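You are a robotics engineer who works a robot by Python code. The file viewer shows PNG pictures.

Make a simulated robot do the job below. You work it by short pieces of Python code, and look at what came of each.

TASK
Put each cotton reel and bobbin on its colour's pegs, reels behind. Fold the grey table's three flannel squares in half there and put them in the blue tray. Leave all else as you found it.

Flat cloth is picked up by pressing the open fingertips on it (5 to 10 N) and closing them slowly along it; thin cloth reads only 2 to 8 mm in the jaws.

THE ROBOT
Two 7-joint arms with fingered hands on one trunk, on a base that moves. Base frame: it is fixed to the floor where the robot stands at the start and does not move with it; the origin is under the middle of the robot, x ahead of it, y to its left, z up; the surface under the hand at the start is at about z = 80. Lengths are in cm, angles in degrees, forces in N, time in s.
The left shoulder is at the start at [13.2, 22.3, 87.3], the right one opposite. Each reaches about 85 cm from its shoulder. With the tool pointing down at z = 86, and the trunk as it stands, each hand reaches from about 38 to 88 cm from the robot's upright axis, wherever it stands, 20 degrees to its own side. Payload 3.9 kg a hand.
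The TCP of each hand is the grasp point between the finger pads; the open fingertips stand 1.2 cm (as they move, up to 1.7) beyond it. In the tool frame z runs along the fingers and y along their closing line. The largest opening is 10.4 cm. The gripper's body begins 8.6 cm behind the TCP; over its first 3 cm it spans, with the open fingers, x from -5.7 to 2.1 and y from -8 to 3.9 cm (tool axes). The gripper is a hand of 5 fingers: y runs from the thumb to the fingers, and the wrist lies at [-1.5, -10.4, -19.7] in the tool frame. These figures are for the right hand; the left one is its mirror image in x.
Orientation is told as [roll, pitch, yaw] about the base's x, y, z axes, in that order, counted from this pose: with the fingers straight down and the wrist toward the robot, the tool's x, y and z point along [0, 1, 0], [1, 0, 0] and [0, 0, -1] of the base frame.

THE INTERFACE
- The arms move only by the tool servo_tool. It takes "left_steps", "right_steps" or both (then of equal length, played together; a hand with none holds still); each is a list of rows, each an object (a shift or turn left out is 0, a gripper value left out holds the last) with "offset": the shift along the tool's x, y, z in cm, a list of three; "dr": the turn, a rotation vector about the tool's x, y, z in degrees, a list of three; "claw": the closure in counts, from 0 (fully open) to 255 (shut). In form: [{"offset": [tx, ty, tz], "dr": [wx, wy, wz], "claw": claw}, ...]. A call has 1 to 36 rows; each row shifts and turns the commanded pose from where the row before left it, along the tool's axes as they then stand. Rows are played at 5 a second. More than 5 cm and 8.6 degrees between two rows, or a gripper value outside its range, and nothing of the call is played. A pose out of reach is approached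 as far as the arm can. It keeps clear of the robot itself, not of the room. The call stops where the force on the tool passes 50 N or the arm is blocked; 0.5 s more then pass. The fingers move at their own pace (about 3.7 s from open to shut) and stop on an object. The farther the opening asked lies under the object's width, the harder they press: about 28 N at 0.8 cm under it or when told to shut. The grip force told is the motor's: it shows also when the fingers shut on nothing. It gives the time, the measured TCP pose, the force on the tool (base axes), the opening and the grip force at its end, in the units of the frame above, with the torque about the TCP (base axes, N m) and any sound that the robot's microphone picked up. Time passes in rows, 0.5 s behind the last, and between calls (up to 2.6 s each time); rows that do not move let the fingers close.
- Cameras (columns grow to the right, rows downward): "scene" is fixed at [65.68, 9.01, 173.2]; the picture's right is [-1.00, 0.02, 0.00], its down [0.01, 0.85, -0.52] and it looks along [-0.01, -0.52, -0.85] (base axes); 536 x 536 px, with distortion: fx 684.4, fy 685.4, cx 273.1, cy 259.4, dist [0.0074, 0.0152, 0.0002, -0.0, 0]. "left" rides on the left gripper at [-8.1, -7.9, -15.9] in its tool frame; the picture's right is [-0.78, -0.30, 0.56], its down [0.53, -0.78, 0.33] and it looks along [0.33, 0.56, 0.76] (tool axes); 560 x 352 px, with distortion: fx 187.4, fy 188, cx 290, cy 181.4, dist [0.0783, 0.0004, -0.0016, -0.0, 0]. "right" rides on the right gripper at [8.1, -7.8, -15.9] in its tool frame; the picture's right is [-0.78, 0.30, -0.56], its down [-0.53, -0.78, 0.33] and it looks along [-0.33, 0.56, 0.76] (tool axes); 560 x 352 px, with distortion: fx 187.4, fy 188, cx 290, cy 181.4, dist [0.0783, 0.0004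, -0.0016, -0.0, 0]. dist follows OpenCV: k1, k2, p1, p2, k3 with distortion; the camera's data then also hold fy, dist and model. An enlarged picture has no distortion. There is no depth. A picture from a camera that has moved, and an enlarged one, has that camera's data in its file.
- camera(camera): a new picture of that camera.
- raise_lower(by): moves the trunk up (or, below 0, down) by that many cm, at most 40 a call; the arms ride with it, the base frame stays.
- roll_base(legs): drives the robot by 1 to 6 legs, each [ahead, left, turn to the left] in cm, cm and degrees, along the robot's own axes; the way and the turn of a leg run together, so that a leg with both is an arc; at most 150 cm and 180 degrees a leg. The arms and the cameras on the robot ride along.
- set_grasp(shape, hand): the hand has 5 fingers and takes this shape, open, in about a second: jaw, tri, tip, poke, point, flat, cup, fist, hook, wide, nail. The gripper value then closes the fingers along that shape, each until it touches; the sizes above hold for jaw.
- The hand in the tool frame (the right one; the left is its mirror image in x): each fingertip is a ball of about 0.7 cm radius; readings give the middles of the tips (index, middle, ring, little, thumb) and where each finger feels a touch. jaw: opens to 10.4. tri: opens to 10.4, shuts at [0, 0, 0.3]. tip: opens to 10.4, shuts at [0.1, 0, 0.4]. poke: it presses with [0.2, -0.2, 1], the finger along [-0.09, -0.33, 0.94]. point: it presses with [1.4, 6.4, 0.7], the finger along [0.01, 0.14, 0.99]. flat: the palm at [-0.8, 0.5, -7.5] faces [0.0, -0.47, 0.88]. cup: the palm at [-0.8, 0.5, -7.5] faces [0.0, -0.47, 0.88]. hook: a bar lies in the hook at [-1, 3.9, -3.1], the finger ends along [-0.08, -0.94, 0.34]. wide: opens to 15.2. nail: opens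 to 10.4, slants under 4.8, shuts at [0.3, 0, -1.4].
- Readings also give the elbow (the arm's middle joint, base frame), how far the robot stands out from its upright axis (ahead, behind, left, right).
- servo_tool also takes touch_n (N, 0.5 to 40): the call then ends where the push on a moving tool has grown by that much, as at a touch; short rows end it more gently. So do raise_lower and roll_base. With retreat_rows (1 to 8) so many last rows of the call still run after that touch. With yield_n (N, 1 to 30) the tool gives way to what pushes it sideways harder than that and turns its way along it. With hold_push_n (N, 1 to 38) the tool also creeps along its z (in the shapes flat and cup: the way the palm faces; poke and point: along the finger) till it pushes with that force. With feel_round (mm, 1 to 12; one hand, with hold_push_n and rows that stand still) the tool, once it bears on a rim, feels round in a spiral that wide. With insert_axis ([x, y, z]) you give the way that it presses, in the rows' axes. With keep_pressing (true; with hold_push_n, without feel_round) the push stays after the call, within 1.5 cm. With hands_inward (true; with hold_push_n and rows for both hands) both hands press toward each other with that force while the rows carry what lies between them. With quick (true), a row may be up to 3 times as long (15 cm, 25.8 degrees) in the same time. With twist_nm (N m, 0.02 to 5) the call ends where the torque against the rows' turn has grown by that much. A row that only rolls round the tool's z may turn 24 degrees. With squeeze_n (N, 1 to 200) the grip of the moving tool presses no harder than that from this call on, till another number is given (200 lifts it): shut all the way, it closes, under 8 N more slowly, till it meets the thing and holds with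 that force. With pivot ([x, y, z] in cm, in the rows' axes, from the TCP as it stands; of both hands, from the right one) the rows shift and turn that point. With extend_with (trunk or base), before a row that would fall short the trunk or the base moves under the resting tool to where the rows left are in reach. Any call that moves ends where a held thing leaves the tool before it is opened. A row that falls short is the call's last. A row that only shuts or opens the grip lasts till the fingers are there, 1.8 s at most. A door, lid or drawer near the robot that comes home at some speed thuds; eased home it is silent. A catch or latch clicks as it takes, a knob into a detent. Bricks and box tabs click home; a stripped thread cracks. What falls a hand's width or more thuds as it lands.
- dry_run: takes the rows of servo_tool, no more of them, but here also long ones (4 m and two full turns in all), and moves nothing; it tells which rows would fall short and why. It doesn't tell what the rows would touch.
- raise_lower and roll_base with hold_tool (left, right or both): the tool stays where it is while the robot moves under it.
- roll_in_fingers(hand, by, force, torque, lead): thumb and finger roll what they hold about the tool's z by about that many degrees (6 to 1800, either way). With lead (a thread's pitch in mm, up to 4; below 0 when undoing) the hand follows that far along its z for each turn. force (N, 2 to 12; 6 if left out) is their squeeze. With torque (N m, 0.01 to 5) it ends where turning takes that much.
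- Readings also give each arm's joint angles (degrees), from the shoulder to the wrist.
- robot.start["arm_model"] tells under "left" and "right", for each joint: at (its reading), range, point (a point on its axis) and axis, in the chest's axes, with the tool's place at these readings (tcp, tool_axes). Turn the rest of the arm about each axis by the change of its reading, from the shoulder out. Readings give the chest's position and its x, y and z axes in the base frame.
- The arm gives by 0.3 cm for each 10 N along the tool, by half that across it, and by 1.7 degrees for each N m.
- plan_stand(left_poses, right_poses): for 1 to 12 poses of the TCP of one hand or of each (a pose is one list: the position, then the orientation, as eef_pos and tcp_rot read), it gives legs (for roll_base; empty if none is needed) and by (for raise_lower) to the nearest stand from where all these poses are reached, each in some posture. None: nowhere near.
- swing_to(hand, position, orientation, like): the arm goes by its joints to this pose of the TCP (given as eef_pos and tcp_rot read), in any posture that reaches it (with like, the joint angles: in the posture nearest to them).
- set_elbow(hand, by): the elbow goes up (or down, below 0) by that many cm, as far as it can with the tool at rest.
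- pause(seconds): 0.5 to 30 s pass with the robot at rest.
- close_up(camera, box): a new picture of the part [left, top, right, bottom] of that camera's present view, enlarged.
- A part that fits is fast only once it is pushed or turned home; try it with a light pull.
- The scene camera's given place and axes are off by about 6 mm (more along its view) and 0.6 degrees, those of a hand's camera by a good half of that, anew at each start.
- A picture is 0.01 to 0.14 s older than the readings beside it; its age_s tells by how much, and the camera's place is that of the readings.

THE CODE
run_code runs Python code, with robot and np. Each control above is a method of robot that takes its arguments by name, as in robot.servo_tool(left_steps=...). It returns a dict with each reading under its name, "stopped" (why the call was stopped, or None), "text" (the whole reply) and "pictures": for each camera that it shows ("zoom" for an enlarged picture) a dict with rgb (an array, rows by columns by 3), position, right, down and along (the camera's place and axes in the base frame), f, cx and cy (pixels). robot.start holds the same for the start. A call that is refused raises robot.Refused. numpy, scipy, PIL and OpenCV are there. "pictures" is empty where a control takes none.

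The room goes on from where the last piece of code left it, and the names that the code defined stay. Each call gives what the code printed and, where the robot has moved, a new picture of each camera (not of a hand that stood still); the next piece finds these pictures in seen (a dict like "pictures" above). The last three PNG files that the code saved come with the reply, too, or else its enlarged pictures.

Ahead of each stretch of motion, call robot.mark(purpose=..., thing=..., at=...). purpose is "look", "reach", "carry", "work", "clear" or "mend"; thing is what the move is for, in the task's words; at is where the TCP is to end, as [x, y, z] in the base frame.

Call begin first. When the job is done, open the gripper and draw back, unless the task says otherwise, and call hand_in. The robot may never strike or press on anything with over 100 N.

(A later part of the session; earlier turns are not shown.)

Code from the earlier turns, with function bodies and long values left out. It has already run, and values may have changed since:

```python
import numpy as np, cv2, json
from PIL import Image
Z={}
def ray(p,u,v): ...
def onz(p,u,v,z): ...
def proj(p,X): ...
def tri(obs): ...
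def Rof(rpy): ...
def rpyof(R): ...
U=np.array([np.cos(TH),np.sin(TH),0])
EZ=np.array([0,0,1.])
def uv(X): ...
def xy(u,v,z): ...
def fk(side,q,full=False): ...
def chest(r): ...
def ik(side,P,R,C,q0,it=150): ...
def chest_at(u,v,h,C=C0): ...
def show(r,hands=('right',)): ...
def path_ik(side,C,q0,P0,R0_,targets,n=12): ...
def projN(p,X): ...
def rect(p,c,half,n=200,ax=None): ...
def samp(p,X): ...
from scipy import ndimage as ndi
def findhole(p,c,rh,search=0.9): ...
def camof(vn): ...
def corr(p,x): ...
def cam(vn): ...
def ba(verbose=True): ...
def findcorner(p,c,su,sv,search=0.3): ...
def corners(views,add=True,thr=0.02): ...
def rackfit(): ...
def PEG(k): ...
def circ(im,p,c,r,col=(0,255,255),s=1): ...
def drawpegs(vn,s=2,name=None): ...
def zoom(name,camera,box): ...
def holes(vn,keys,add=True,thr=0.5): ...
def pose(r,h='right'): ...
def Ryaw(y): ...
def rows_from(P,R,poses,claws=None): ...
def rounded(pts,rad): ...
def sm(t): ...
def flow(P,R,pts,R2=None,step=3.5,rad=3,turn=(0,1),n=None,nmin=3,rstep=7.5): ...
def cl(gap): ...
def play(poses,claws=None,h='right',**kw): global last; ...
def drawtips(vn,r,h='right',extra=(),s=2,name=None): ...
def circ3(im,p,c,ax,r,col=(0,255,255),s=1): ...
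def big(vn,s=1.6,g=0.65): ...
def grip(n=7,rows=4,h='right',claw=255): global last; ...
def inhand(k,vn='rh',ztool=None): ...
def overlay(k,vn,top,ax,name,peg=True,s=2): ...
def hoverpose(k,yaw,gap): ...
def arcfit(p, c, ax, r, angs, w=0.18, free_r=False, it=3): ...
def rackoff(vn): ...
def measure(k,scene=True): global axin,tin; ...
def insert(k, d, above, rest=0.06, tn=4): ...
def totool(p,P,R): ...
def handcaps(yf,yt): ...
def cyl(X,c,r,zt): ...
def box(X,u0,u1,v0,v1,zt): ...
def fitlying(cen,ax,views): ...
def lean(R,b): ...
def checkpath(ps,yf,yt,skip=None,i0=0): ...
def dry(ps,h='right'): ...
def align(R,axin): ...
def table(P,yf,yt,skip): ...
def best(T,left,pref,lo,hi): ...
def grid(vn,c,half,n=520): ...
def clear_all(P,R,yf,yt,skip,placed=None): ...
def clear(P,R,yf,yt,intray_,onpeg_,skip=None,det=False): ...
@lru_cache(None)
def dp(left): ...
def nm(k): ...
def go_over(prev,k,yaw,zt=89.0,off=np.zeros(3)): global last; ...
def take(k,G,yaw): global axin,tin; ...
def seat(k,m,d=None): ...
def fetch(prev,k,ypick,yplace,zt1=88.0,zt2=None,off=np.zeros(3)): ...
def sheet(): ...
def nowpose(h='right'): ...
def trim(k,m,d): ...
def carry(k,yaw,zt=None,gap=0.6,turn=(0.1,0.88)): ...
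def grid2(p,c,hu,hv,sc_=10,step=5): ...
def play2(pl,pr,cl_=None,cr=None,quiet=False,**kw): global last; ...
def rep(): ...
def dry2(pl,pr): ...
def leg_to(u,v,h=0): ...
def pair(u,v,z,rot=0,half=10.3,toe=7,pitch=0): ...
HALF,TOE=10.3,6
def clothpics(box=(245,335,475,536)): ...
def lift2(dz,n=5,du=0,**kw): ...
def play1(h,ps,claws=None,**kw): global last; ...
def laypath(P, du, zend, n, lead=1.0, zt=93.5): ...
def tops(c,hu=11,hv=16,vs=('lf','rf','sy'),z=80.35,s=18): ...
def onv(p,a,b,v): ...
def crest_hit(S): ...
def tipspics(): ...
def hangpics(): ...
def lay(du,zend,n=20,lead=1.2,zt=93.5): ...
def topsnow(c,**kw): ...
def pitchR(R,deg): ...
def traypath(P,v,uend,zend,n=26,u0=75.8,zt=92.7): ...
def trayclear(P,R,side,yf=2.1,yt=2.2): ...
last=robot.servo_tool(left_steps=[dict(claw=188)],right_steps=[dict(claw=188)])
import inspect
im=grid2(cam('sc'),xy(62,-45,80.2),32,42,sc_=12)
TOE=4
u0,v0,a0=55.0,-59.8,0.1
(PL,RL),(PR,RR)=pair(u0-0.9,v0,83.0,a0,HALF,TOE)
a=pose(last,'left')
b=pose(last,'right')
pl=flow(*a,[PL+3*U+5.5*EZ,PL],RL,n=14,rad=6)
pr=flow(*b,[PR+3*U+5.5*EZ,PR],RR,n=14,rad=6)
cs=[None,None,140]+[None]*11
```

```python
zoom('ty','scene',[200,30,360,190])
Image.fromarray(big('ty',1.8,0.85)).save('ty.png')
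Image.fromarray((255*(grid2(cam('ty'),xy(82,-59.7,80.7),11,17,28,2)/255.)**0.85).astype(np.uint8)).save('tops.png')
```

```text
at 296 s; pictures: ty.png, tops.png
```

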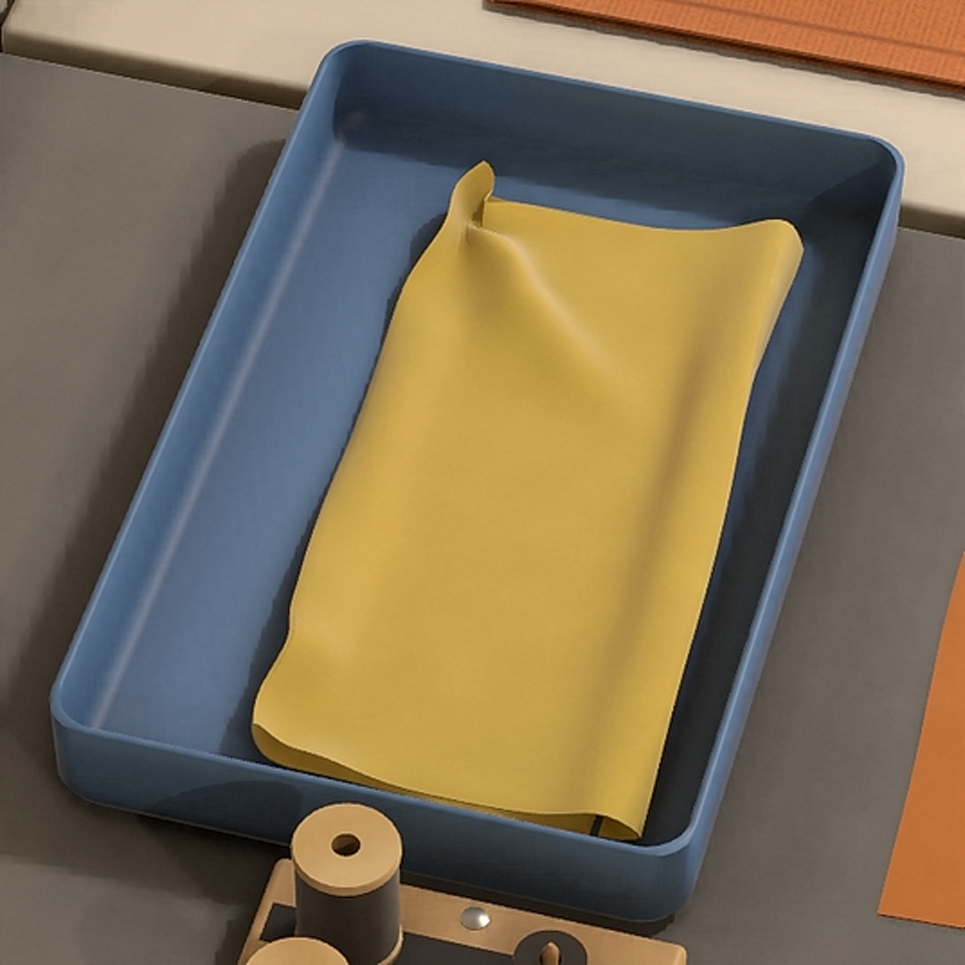

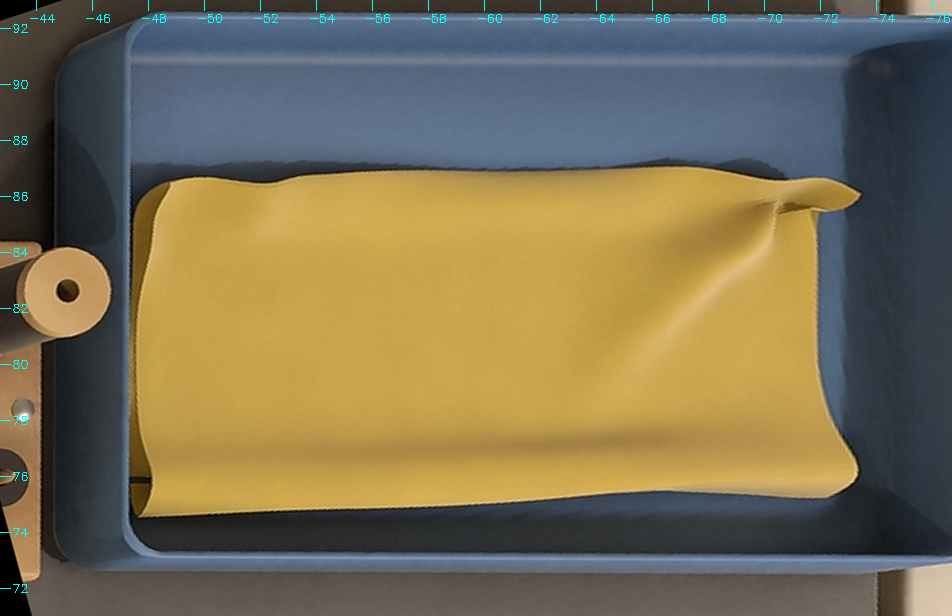

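```python
(PL,RL),(PR,RR)=pair(54.15,v0,81.6,a0,HALF,TOE)
robot.mark(purpose='reach',thing='orange flannel square',at=xy(54.15,v0,81.3).round(1).tolist())
a=pose(last,'left');b=pose(last,'right')
play2(flow(*a,[PL],RL,n=3),flow(*b,[PR],RR,n=3))
robot.mark(purpose='work',thing='orange flannel square',at=xy(54.15,v0,81.3).round(1).tolist())
rows=[{}]*4+[dict(claw=255)]*8
last=robot.servo_tool(left_steps=rows,right_steps=rows,hold_push_n=5,squeeze_n=7);rep()
topsnow((55,-59.8),hu=15,z=80.15);tipspics()
```

```text
stopped: None | t 297.1 base [ 13.06 -60.11] 0.2
  left [ 54.13 -49.49  81.63] rot [ 0.   0.4 -3.6] F [-0.38 -0.11  0.  ] gap 4.49 grip 0.0 q [ 90  42 -89 137  44 -91  90]
     tips [[-0.82, 2.98, 0.45], [0.91, 3.09, 0.43], [0.01, -3.17, 0.27]] []
  right [ 54.13 -70.18  81.59] rot [-0.3 -0.1  4.2] F [-0.12  0.07  0.1 ] gap 4.55 grip 0.1 q [ 84  41 -83 137  42 -96  87]
     tips [[0.89, 3.01, 0.46], [-0.81, 2.94, 0.42], [0.12, -3.13, 0.33]] []
stopped: None | t 302.3 base [ 13.06 -60.11] 0.2
  left [ 54.19 -49.5   81.08] rot [-0.2  0.  -3.6] F [ 0.4  -1.03  4.2 ] gap 0.56 grip 6.6 q [ 89  43 -90 137  43 -91  90]
     tips [[-0.88, 1.59, 0.31], [0.86, 0.74, 0.29], [-0.27, 0.15, 0.13]] []
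  right [ 54.17 -70.06  81.23] rot [-0.2 -0.1  4.3] F [-0.58  0.56  5.2 ] gap 0.0 grip 6.9 q [ 83  41 -83 137  41 -95  86]
     tips [[0.85, -0.14, 0.29], [-0.94, -0.2, 0.35], [-0.01, -1.67, 0.22]] []
at 303 s; pictures: scene, right, left, tops.png, hp.png
```

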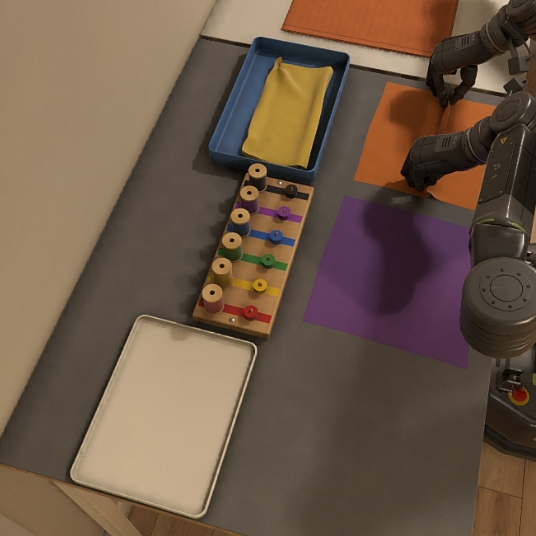

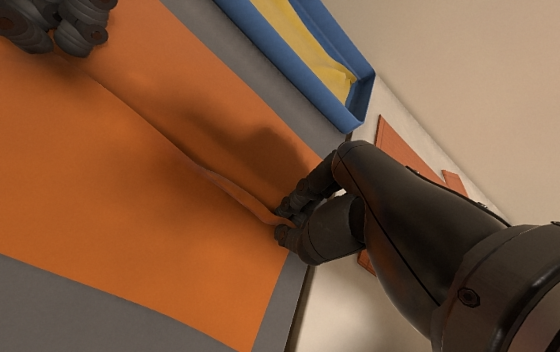

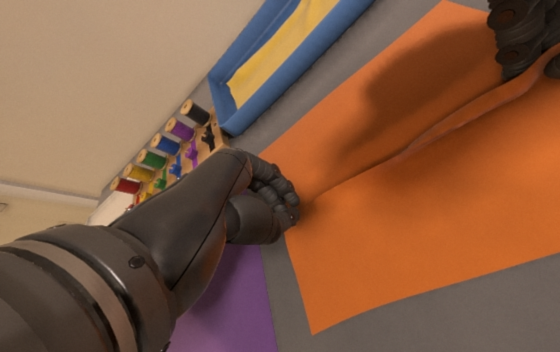

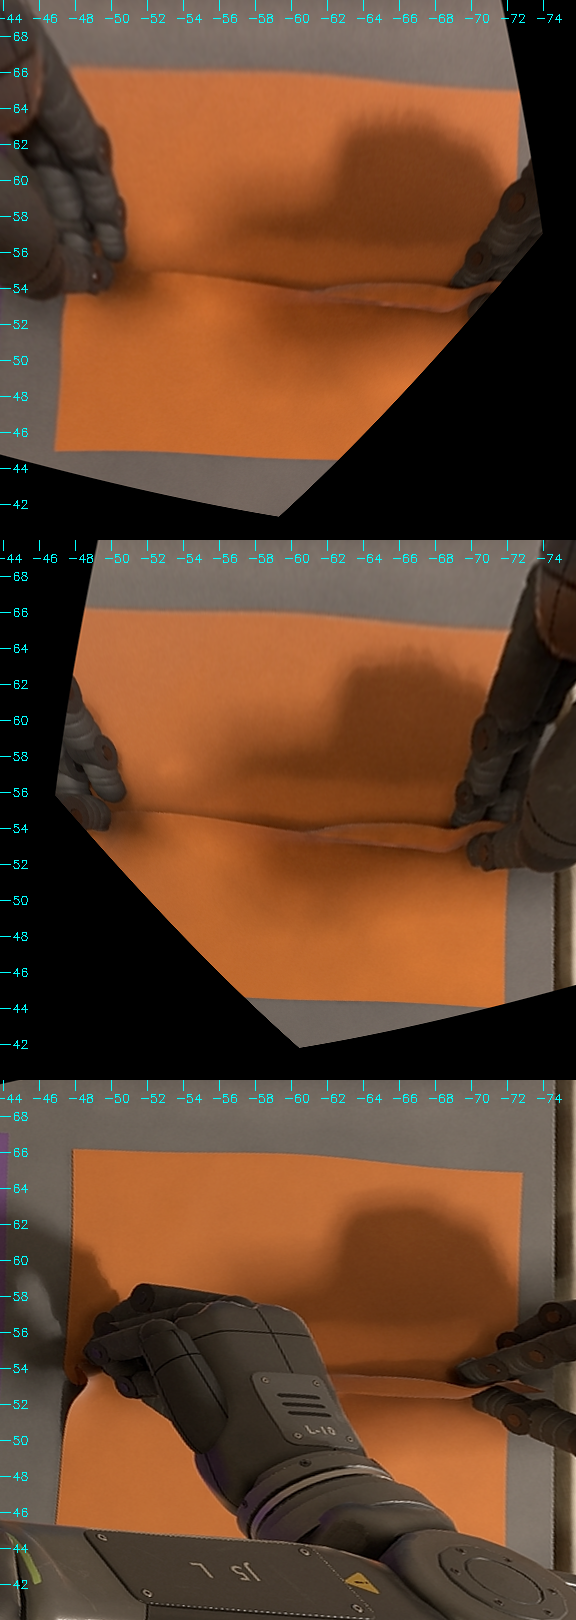

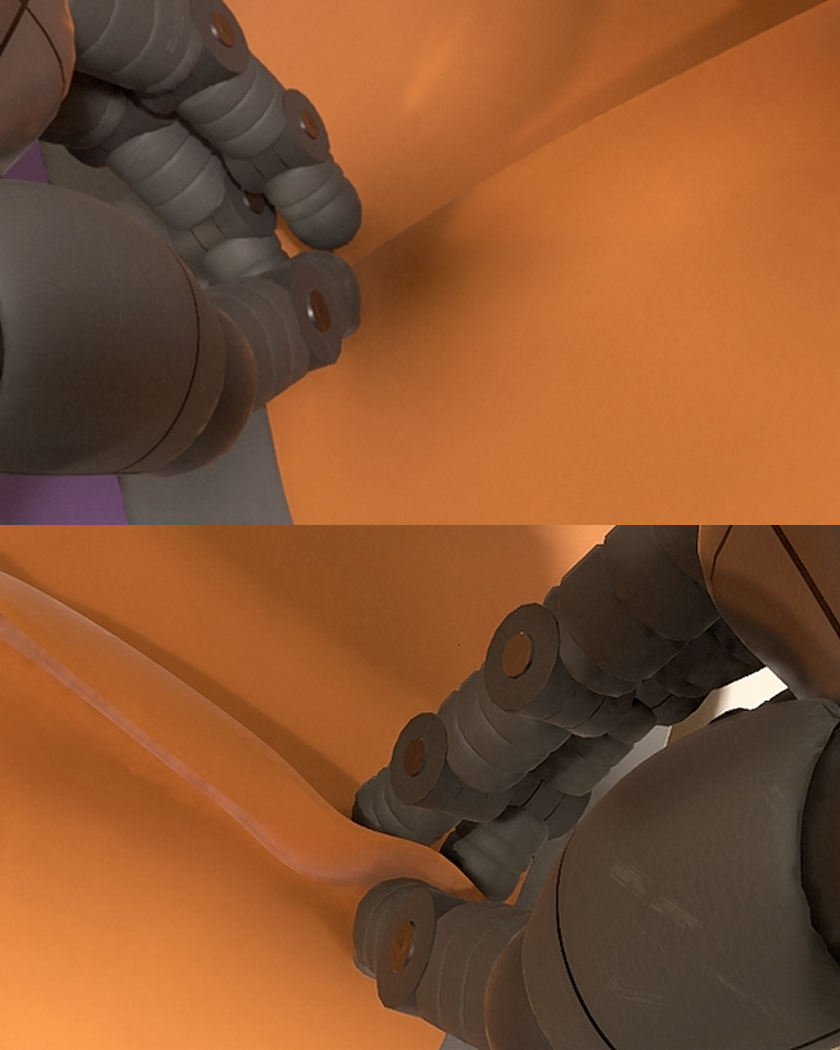

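```python
zoom('sy','scene',[375,140,465,230])
Image.fromarray(big('sy',1.8,0.6)).save('sy.png')
zoom('rp','right',[10,0,150,110])
Image.fromarray(big('rp',1.8,0.7)).save('rp.png')
zoom('lp','left',[255,175,345,250])
Image.fromarray(big('lp',1.8,0.7)).save('lp.png')
print(last['text'])
```

```text
clock: 302.3
left_eef_pos: [38.12, -62.72, 81.08]
left_tcp_rot: [-0.2, 0.0, -19.9]
left_ft_force: [0.1, -1.1, 4.2]
left_mean force: [-0.18, 0.04, 4.29]
left_torque: [-0.01, -0.05, 0.0]
left_finger_gap: 0.56
left_gripper_force: 6.6
left_shape: tri
left_fingertips: [[-0.88, 1.59, 0.31], [0.86, 0.74, 0.29], [2.58, -0.51, -6.63], [3.69, -0.52, -7.08], [-0.27, 0.15, 0.13]]
left_joint angles: [89.2, 42.7, -89.9, 136.9, 42.8, -90.7, 89.8]
left_elbow: [37.3, -28.6, 100.8]
right_eef_pos: [32.33, -82.45, 81.23]
right_tcp_rot: [-0.2, -0.1, -12.0]
right_ft_force: [-0.4, 0.7, 5.2]
right_mean force: [0.04, 0.59, 4.64]
right_torque: [-0.01, 0.1, 0.01]
right_finger_gap: 0.0
right_gripper_force: 6.9
right_shape: tri
right_fingertips: [[0.85, -0.14, 0.29], [-0.94, -0.2, 0.35], [-2.49, -0.39, -6.51], [-3.72, -0.57, -7.09], [-0.01, -1.67, 0.22]]
right_joint angles: [83.0, 41.3, -83.2, 137.0, 41.2, -95.3, 86.5]
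right_elbow: [13.7, -110.7, 98.2]
left joints allow a turn about the tool's z of: [250.0, -80.0]
right joints allow a turn about the tool's z of: [80.0, -250.0]
trunk travel left (down, up): [-17.7, 21.4]
robot x, y, heading: [-4.34, -61.36, -16.1]
stands out: [46.0, 42.0, 49.0, 49.0]
chest position: [-2.29, -62.05, 105.91]
chest axes: [[0.9484, -0.2712, -0.1641], [0.2749, 0.9615, 0.0001], [0.1577, -0.0452, 0.9865]]
at 303 s; pictures: sy.png, rp.png, lp.png
```

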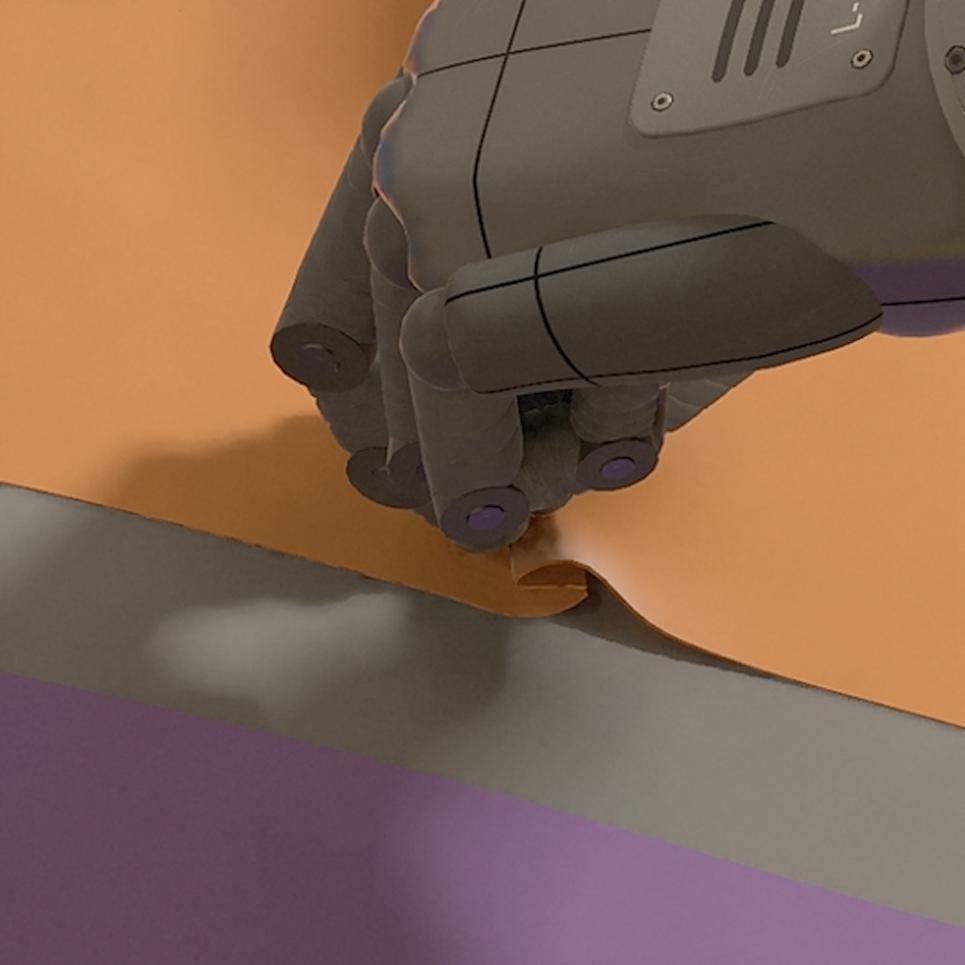

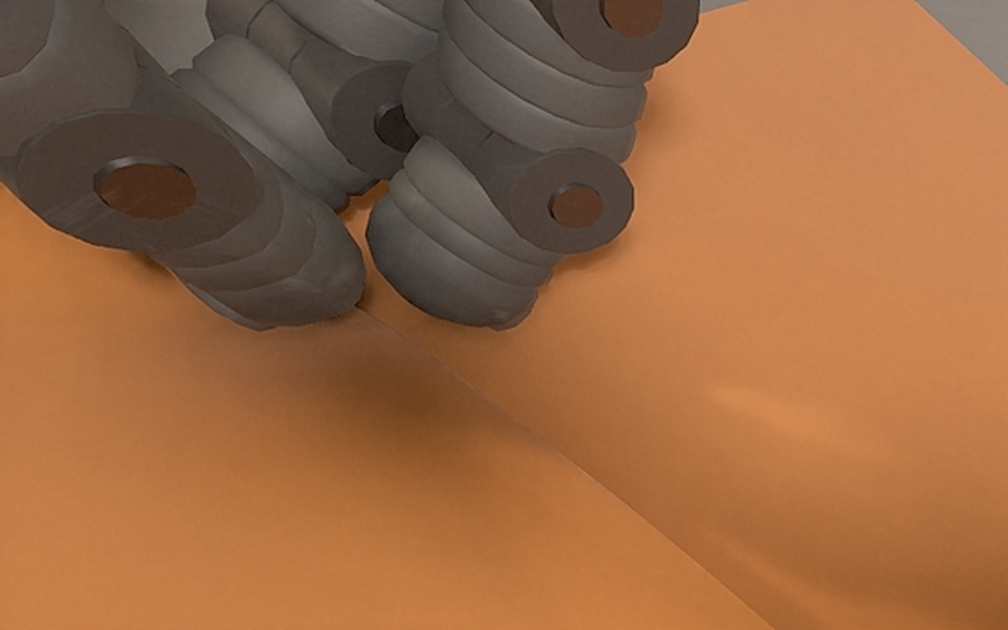

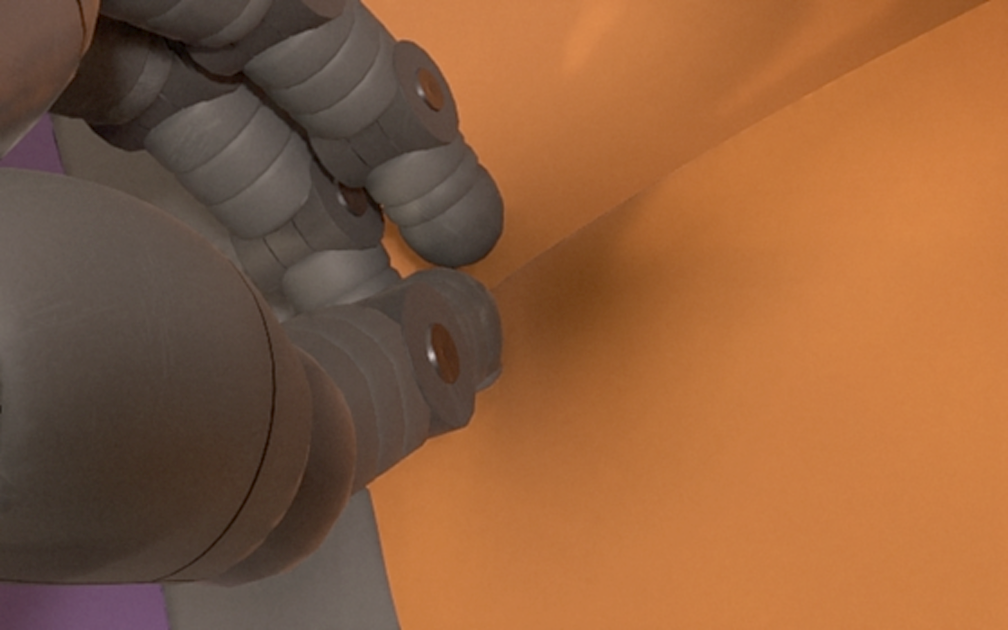

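```python
robot.mark(purpose='mend',thing='orange flannel square',at=xy(54.15,v0,81.3).round(1).tolist())
rows=[dict(claw=138)]*9
last=robot.servo_tool(left_steps=rows,right_steps=rows,hold_push_n=4);rep()
topsnow((55,-59.8),hu=15,z=80.15)
zoom('sy','scene',[375,140,465,230]);Image.fromarray(big('sy',1.5,0.6)).save('sy.png')
```

```text
stopped: None | t 306.3 base [ 13.06 -60.11] 0.2
  left [ 54.21 -49.5   81.19] rot [-0.2  0.1 -3.5] F [ 0.85 -0.06  5.5 ] gap 3.33 grip 0.6 q [ 89  43 -90 137  43 -91  90]
     tips [[-0.82, 2.03, 0.43], [0.87, 2.44, 0.28], [-0.06, -2.54, 0.25]] []
  right [ 54.23 -70.13  81.22] rot [-0.2 -0.3  4.2] F [1.9  0.97 5.3 ] gap 3.89 grip 0.1 q [ 83  42 -83 137  41 -95  86]
     tips [[0.84, 3.2, 0.35], [-0.96, 3.1, 0.41], [0.14, -1.93, 0.24]] []
at 306 s; pictures: scene, right, left, tops.png, sy.png
```

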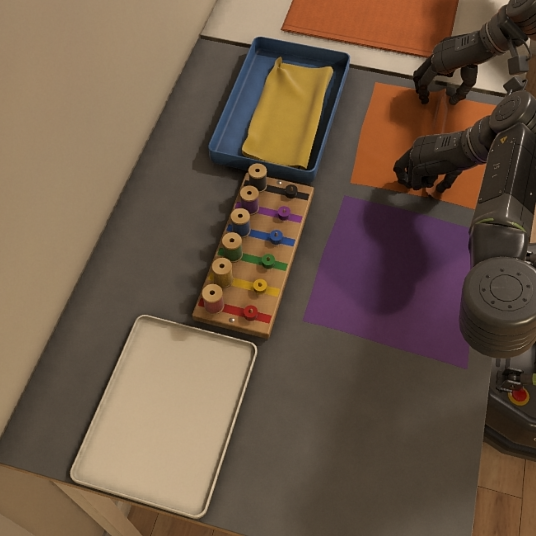

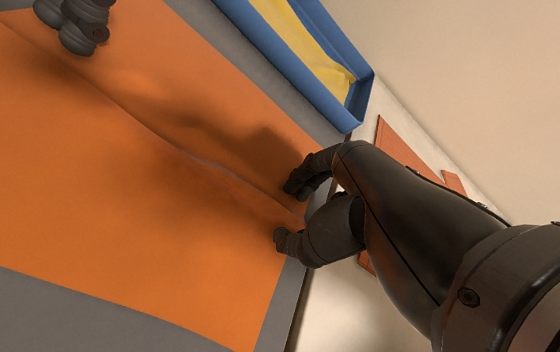

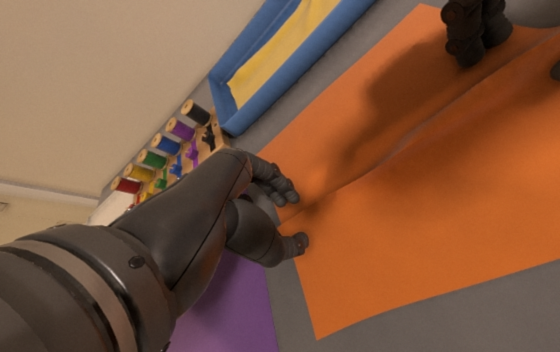

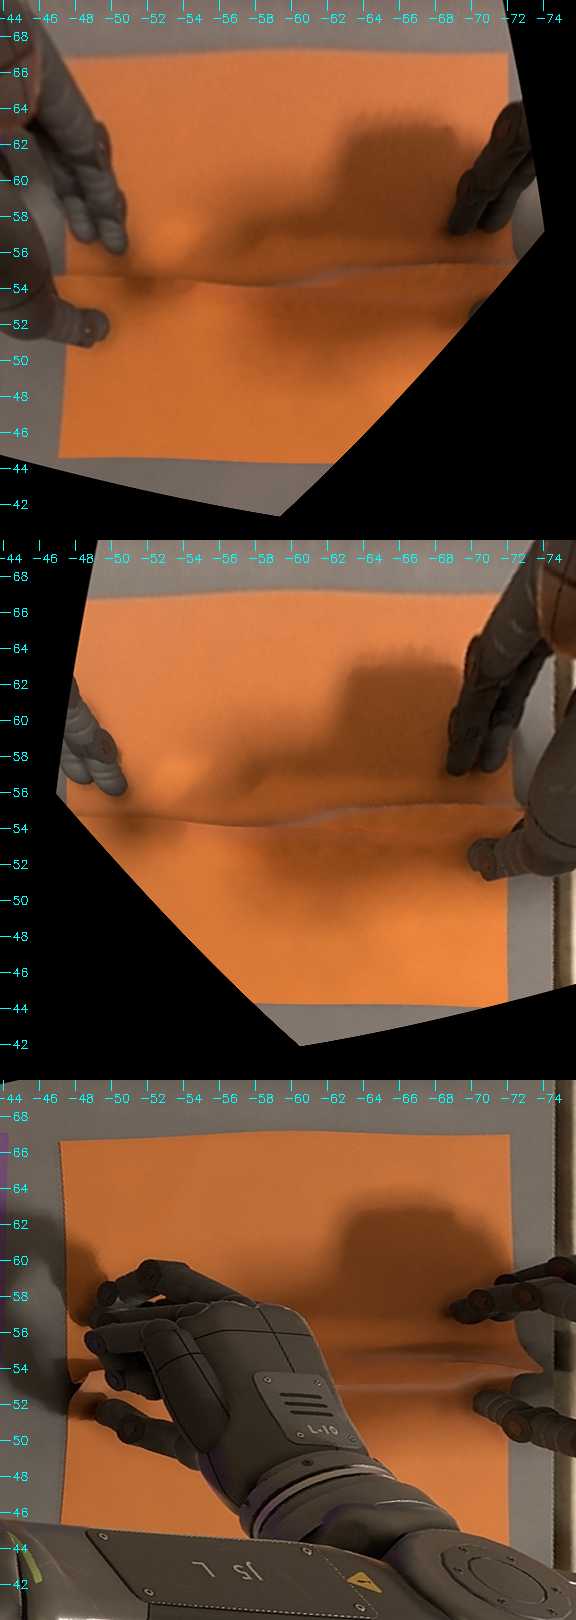

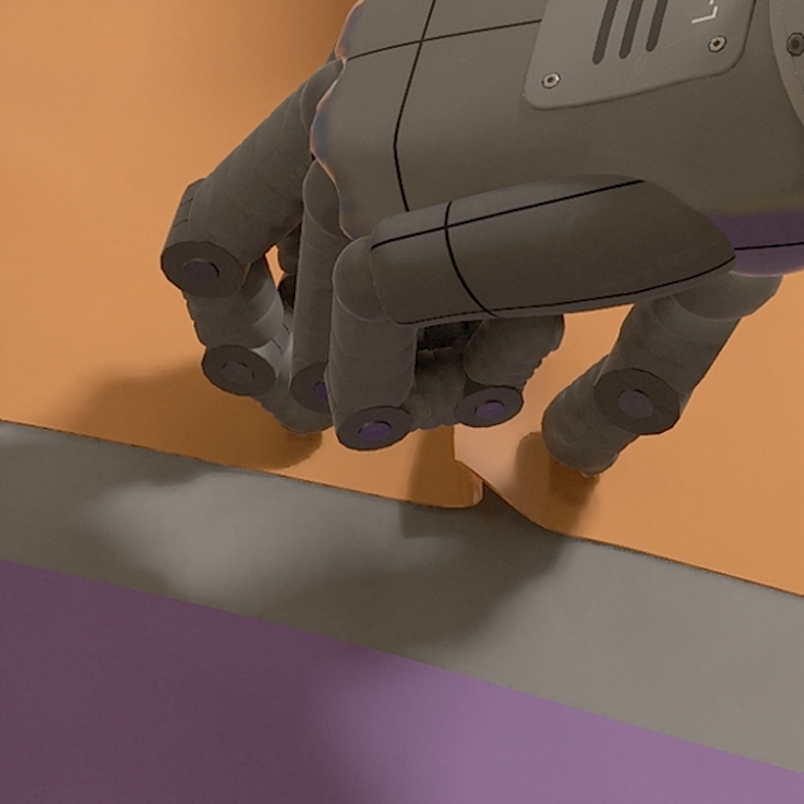

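```python
last=robot.servo_tool(left_steps=[dict(claw=72)]*7,right_steps=[dict(claw=88)]*7,hold_push_n=3.5);rep()
topsnow((55,-59.8),hu=15,z=80.15)
zoom('sy','scene',[375,140,465,230]);Image.fromarray(big('sy',1.5,0.6)).save('sy.png')
```

```text
stopped: None | t 308.9 base [ 13.07 -60.11] 0.2
  left [ 54.22 -49.5   81.18] rot [-0.1  0.1 -3.6] F [0.37 0.52 3.6 ] gap 6.34 grip 0.7 q [ 89  43 -90 137  43 -91  90]
     tips [[-0.9, 4.12, 0.38], [0.89, 3.67, 0.41], [0.01, -3.8, 0.3]] []
  right [ 54.22 -70.14  81.23] rot [-0.2 -0.2  4.3] F [0.52 0.36 2.2 ] gap 5.54 grip 0.7 q [ 83  41 -83 137  41 -95  86]
     tips [[0.83, 3.52, 0.36], [-0.83, 3.3, 0.42], [-0.04, -3.68, 0.32]] []
at 309 s; pictures: scene, right, left, tops.png, sy.png
```

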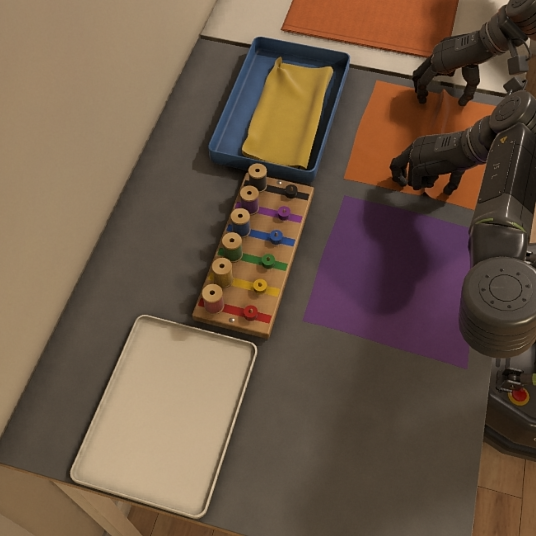

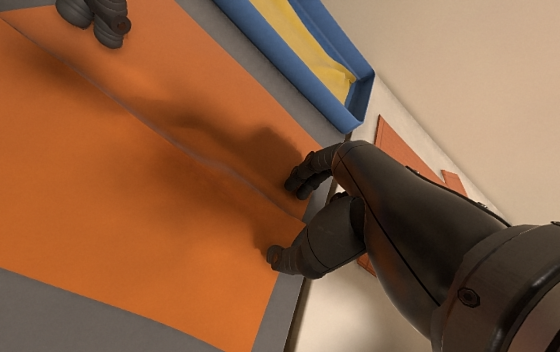

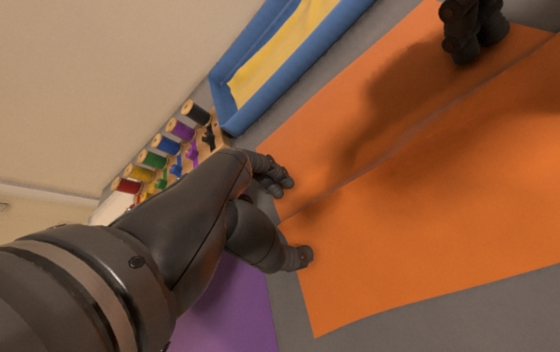

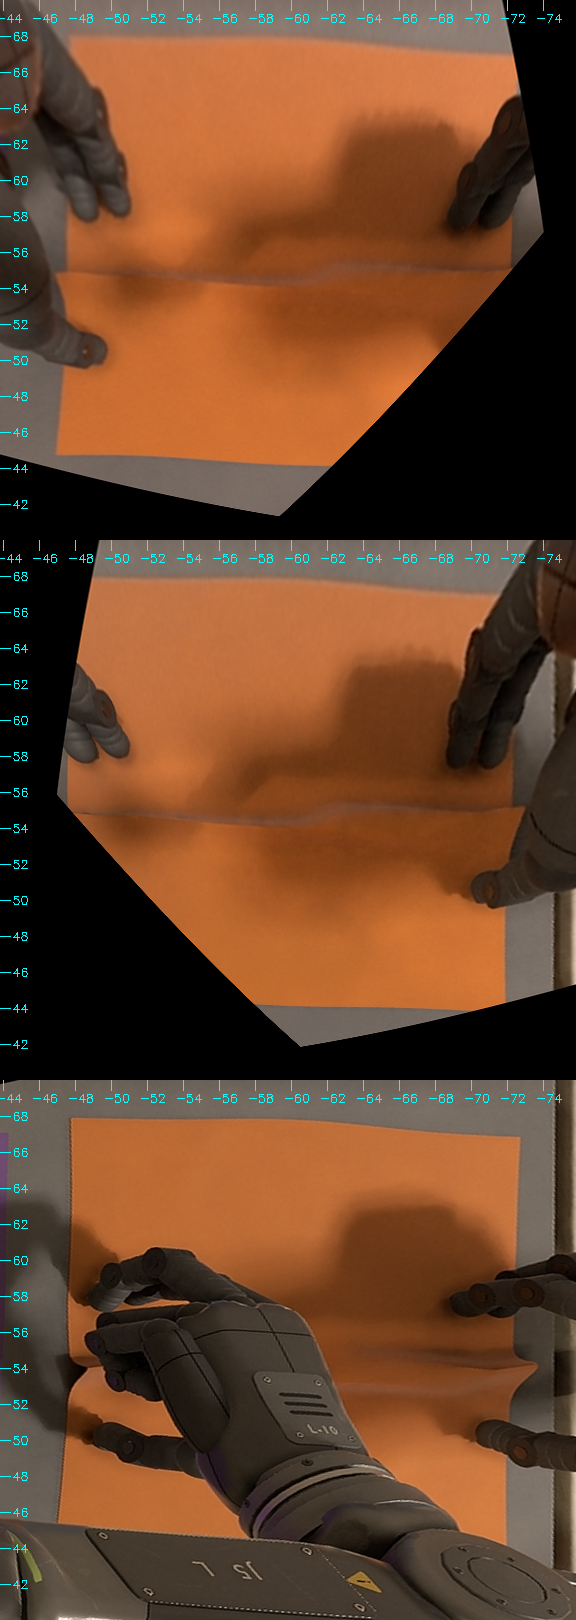

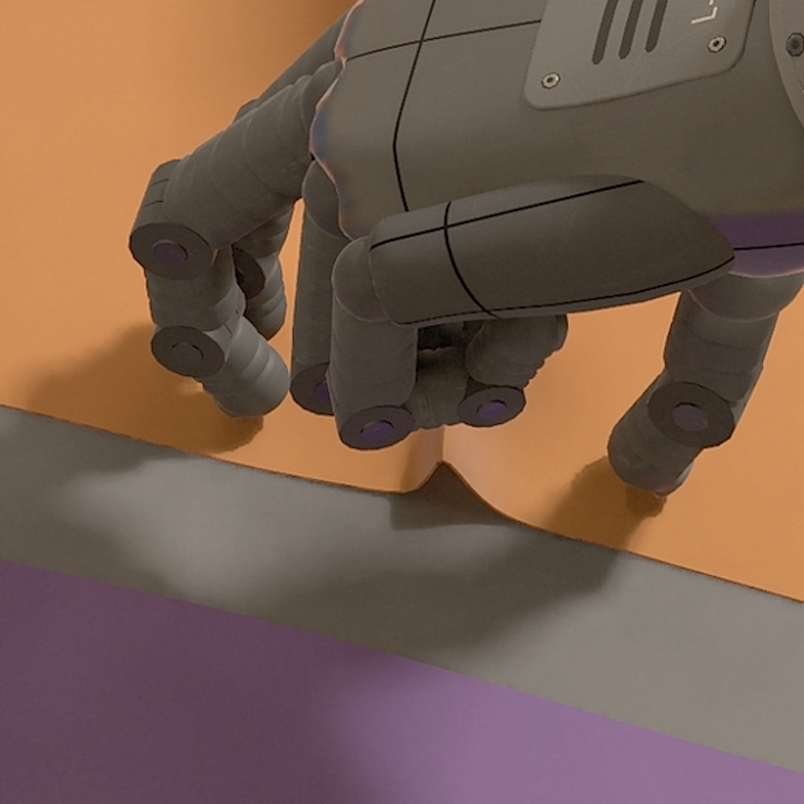

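```python
a=pose(last,'left');b=pose(last,'right')
RLp=pitchR(Ryaw(-TOE),-3);RRp=pitchR(Ryaw(TOE),-3)
print('finger z vs thumb z', (RLp@np.array([0,3.8,0.4]))[2],(RLp@np.array([0,-3.8,0.3]))[2])
robot.mark(purpose='mend',thing='orange flannel square',at=xy(56.8,v0,81.4).round(1).tolist())
def dragpath(P,R,R2,du,n=10):
    P1=P+0.17*EZ
    return flow(P,R,[P1],R2,n=2)+[(P1,R2)]*2+[(P1+du*U*(0.5*sm(i/n)+0.5*i/n),R2) for i in range(1,n+1)]
play2(dragpath(*a,RLp,2.4),dragpath(*b,RRp,3.0),hold_push_n=6)
topsnow((56,-59.8),hu=15,z=80.15)
zoom('sy','scene',[365,140,455,230]);Image.fromarray(big('sy',1.5,0.6)).save('sy.png')
```

```text
finger z vs thumb z -0.597843994140771 -0.10119668018743061
stopped: None | t 312.2 base [ 13.06 -60.11] 0.2
  left [ 56.43 -49.52  81.44] rot [-0.2  2.6 -4.1] F [-2.7   0.67  5.6 ] gap 7.59 grip 0.1 q [ 90  42 -88 131  48 -88  84]
     tips [[-0.88, 4.42, 0.39], [0.9, 4.61, 0.39], [-0.03, -4.52, 0.26]] []
  right [ 56.99 -70.07  81.4 ] rot [0.1 2.5 3.8] F [-3.14  0.75  7.3 ] gap 6.77 grip 0.0 q [ 84  41 -81 130  46 -92  82]
     tips [[0.92, 4.14, 0.4], [-0.9, 4.12, 0.46], [0.04, -4.25, 0.2]] []
at 312 s; pictures: scene, right, left, tops.png, sy.png
```

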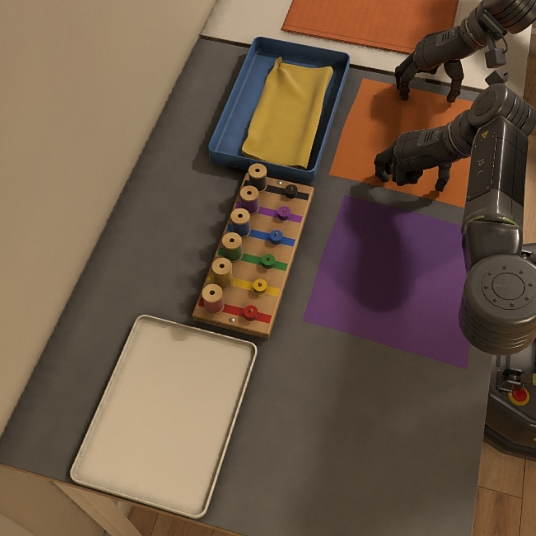

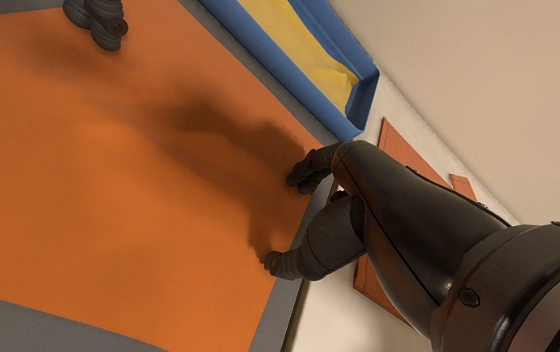

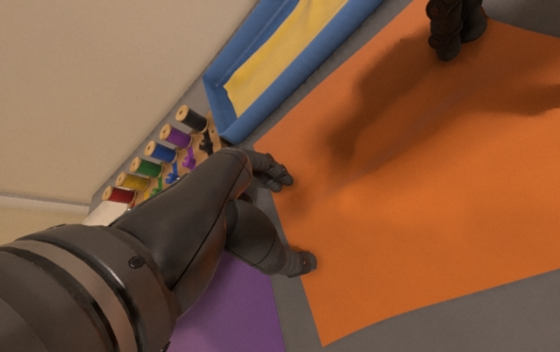

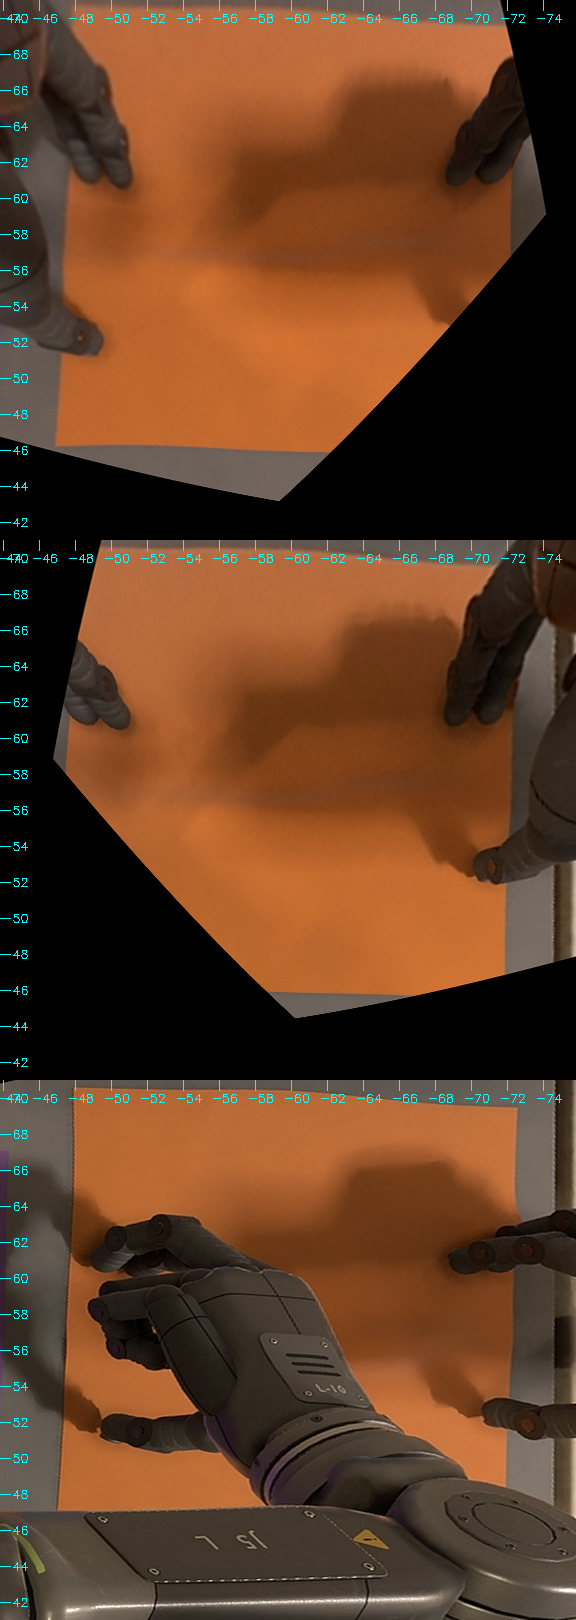

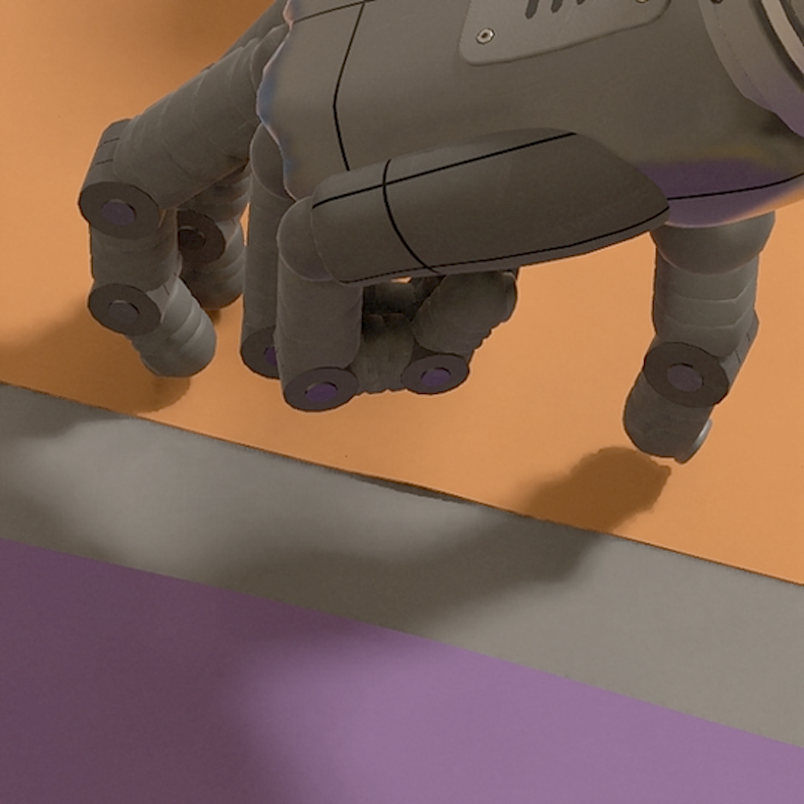

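```python
def edges(vn,vs,ulo,uhi,z=80.15,chan=lambda a:(a[...,0]-a[...,2])/(a.sum(-1)+20)):
    p=cam(vn);out=[]
    us=np.arange(ulo,uhi,0.05)
    for v_ in vs:
        X=np.array([[xy(u_,v_+dv,z) for u_ in us] for dv in (-0.2,-0.1,0,0.1,0.2)])
        mm=projN(p,X).astype(np.float32)
        if mm.min()<1 or mm[...,0].max()>p['rgb'].shape[1]-2 or mm[...,1].max()>p['rgb'].shape[0]-2: out.append(None);continue
        a_=cv2.remap(p['rgb'],mm[...,0],mm[...,1],cv2.INTER_CUBIC).astype(float).mean(0)
        g=np.abs(np.gradient(ndi.gaussian_filter1d(chan(a_),2)));out.append(round(float(us[np.argmax(g)]),2))
    return out
vs=[-48.5,-50,-54,-60,-66,-70,-71.3]
for vn in ('lf','rf','sy'):
    if vn=='sy': zoom('sy','scene',[320,50,520,250])
    print(vn,'far',edges(vn,vs,68.3,71.8),'near',edges(vn,vs,44.6,47.4))
```

```text
lf far [70.85, 70.8, 70.75, 70.65, 70.05, 69.75, None] near [None, None, 46.25, 45.95, None, None, None]
rf far [None, 70.7, 70.65, 70.65, 70.05, 69.8, 69.5] near [None, None, None, None, None, None, None]
sy far [70.6, 70.55, 70.5, 70.45, 69.9, 69.6, 69.55] near [47.1, 47.15, 47.2, 47.25, 46.35, 45.65, 45.0]
at 312 s; pictures: 464_zoom.png
```

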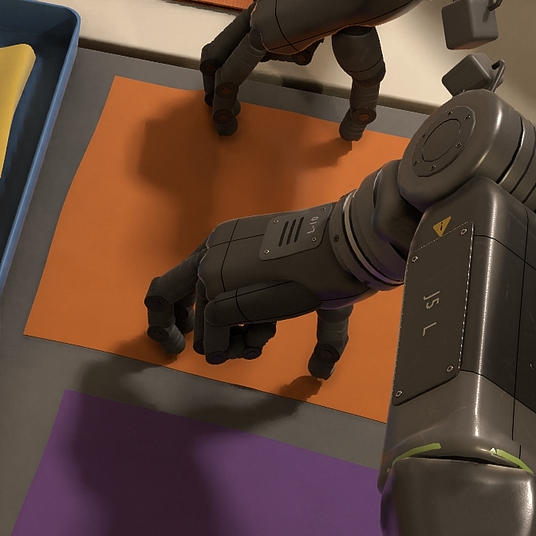

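```python
(PL,RL),(PR,RR)=pair(57.95,-59.85,82.2,-2.2,HALF,TOE)
robot.mark(purpose='mend',thing='orange flannel square',at=xy(57.95,-59.85,81.3).round(1).tolist())
a=pose(last,'left');b=pose(last,'right')
def hop(P,R,P2,R2,dz=0.9,n=11): return flow(P,R,[P+dz*EZ,P2+0.25*EZ,P2-0.55*EZ],R2,n=n,rad=0.6)
pl=[(a[0]+0.5*EZ,a[1])]+hop(a[0]+0.5*EZ,a[1],PL,RL,0.5);pr=[(b[0]+0.5*EZ,b[1])]+hop(b[0]+0.5*EZ,b[1],PR,RR,0.5)
cs=[None,None,178]+[None]*9
play2(pl,pr,cs,cs)
```

```text
stopped: None | t 315.0 base [ 13.06 -60.11] 0.2
  left [ 58.48 -49.53  81.37] rot [ 0.   0.4 -6.4] F [-0.14  0.48  0.  ] gap 3.14 grip 0.0 q [ 89  43 -88 129  46 -84  80]
     tips [[-0.94, 2.21, 0.35], [0.9, 2.18, 0.37], [-0.03, -2.31, 0.35]] []
  right [ 57.74 -70.24  81.44] rot [0.2 0.7 1.8] F [-0.47  0.9   0.2 ] gap 3.14 grip 0.2 q [ 83  41 -81 130  43 -93  83]
     tips [[0.93, 2.26, 0.41], [-0.88, 2.3, 0.34], [-0.09, -2.4, 0.26]] []
at 315 s; pictures: scene, right, left
```

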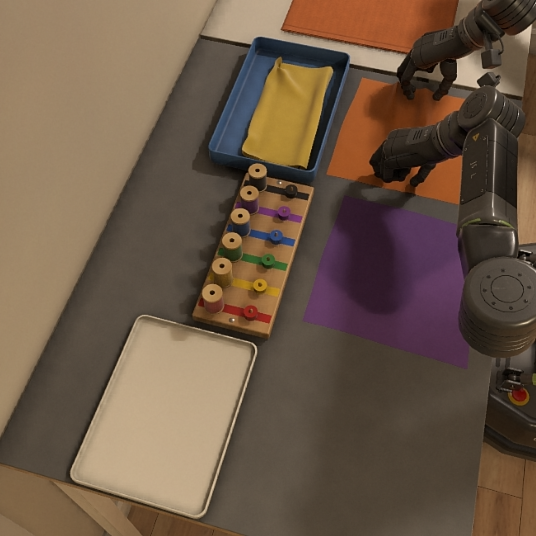

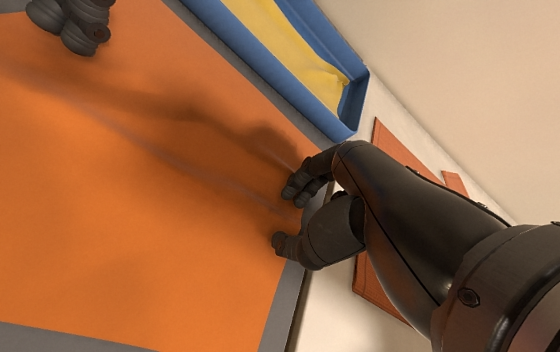

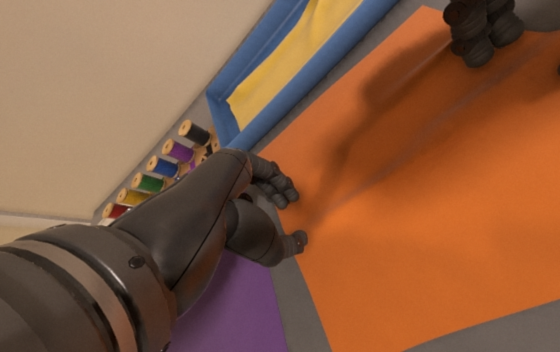

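```python
topsnow((57.5,-59.8),hu=15,z=80.15);tipspics()
for vn in ('lf','rf','sy'):
    print(vn,'far',edges(vn,vs,68.3,71.8),'near',edges(vn,vs,44.6,47.4))
```

```text
lf far [71.3, 71.25, 71.1, 71.05, 70.35, 69.95, 69.9] near [None, None, None, None, None, None, None]
rf far [None, 71.2, 71.15, 71.1, 70.45, 70.1, 70.0] near [None, None, None, None, None, None, None]
sy far [71.05, 71.0, 70.9, 70.8, 70.2, 69.8, 69.75] near [46.35, 45.3, 46.65, 44.7, 47.1, 45.35, 46.35]
at 315 s; pictures: tops.png, hp.png
```

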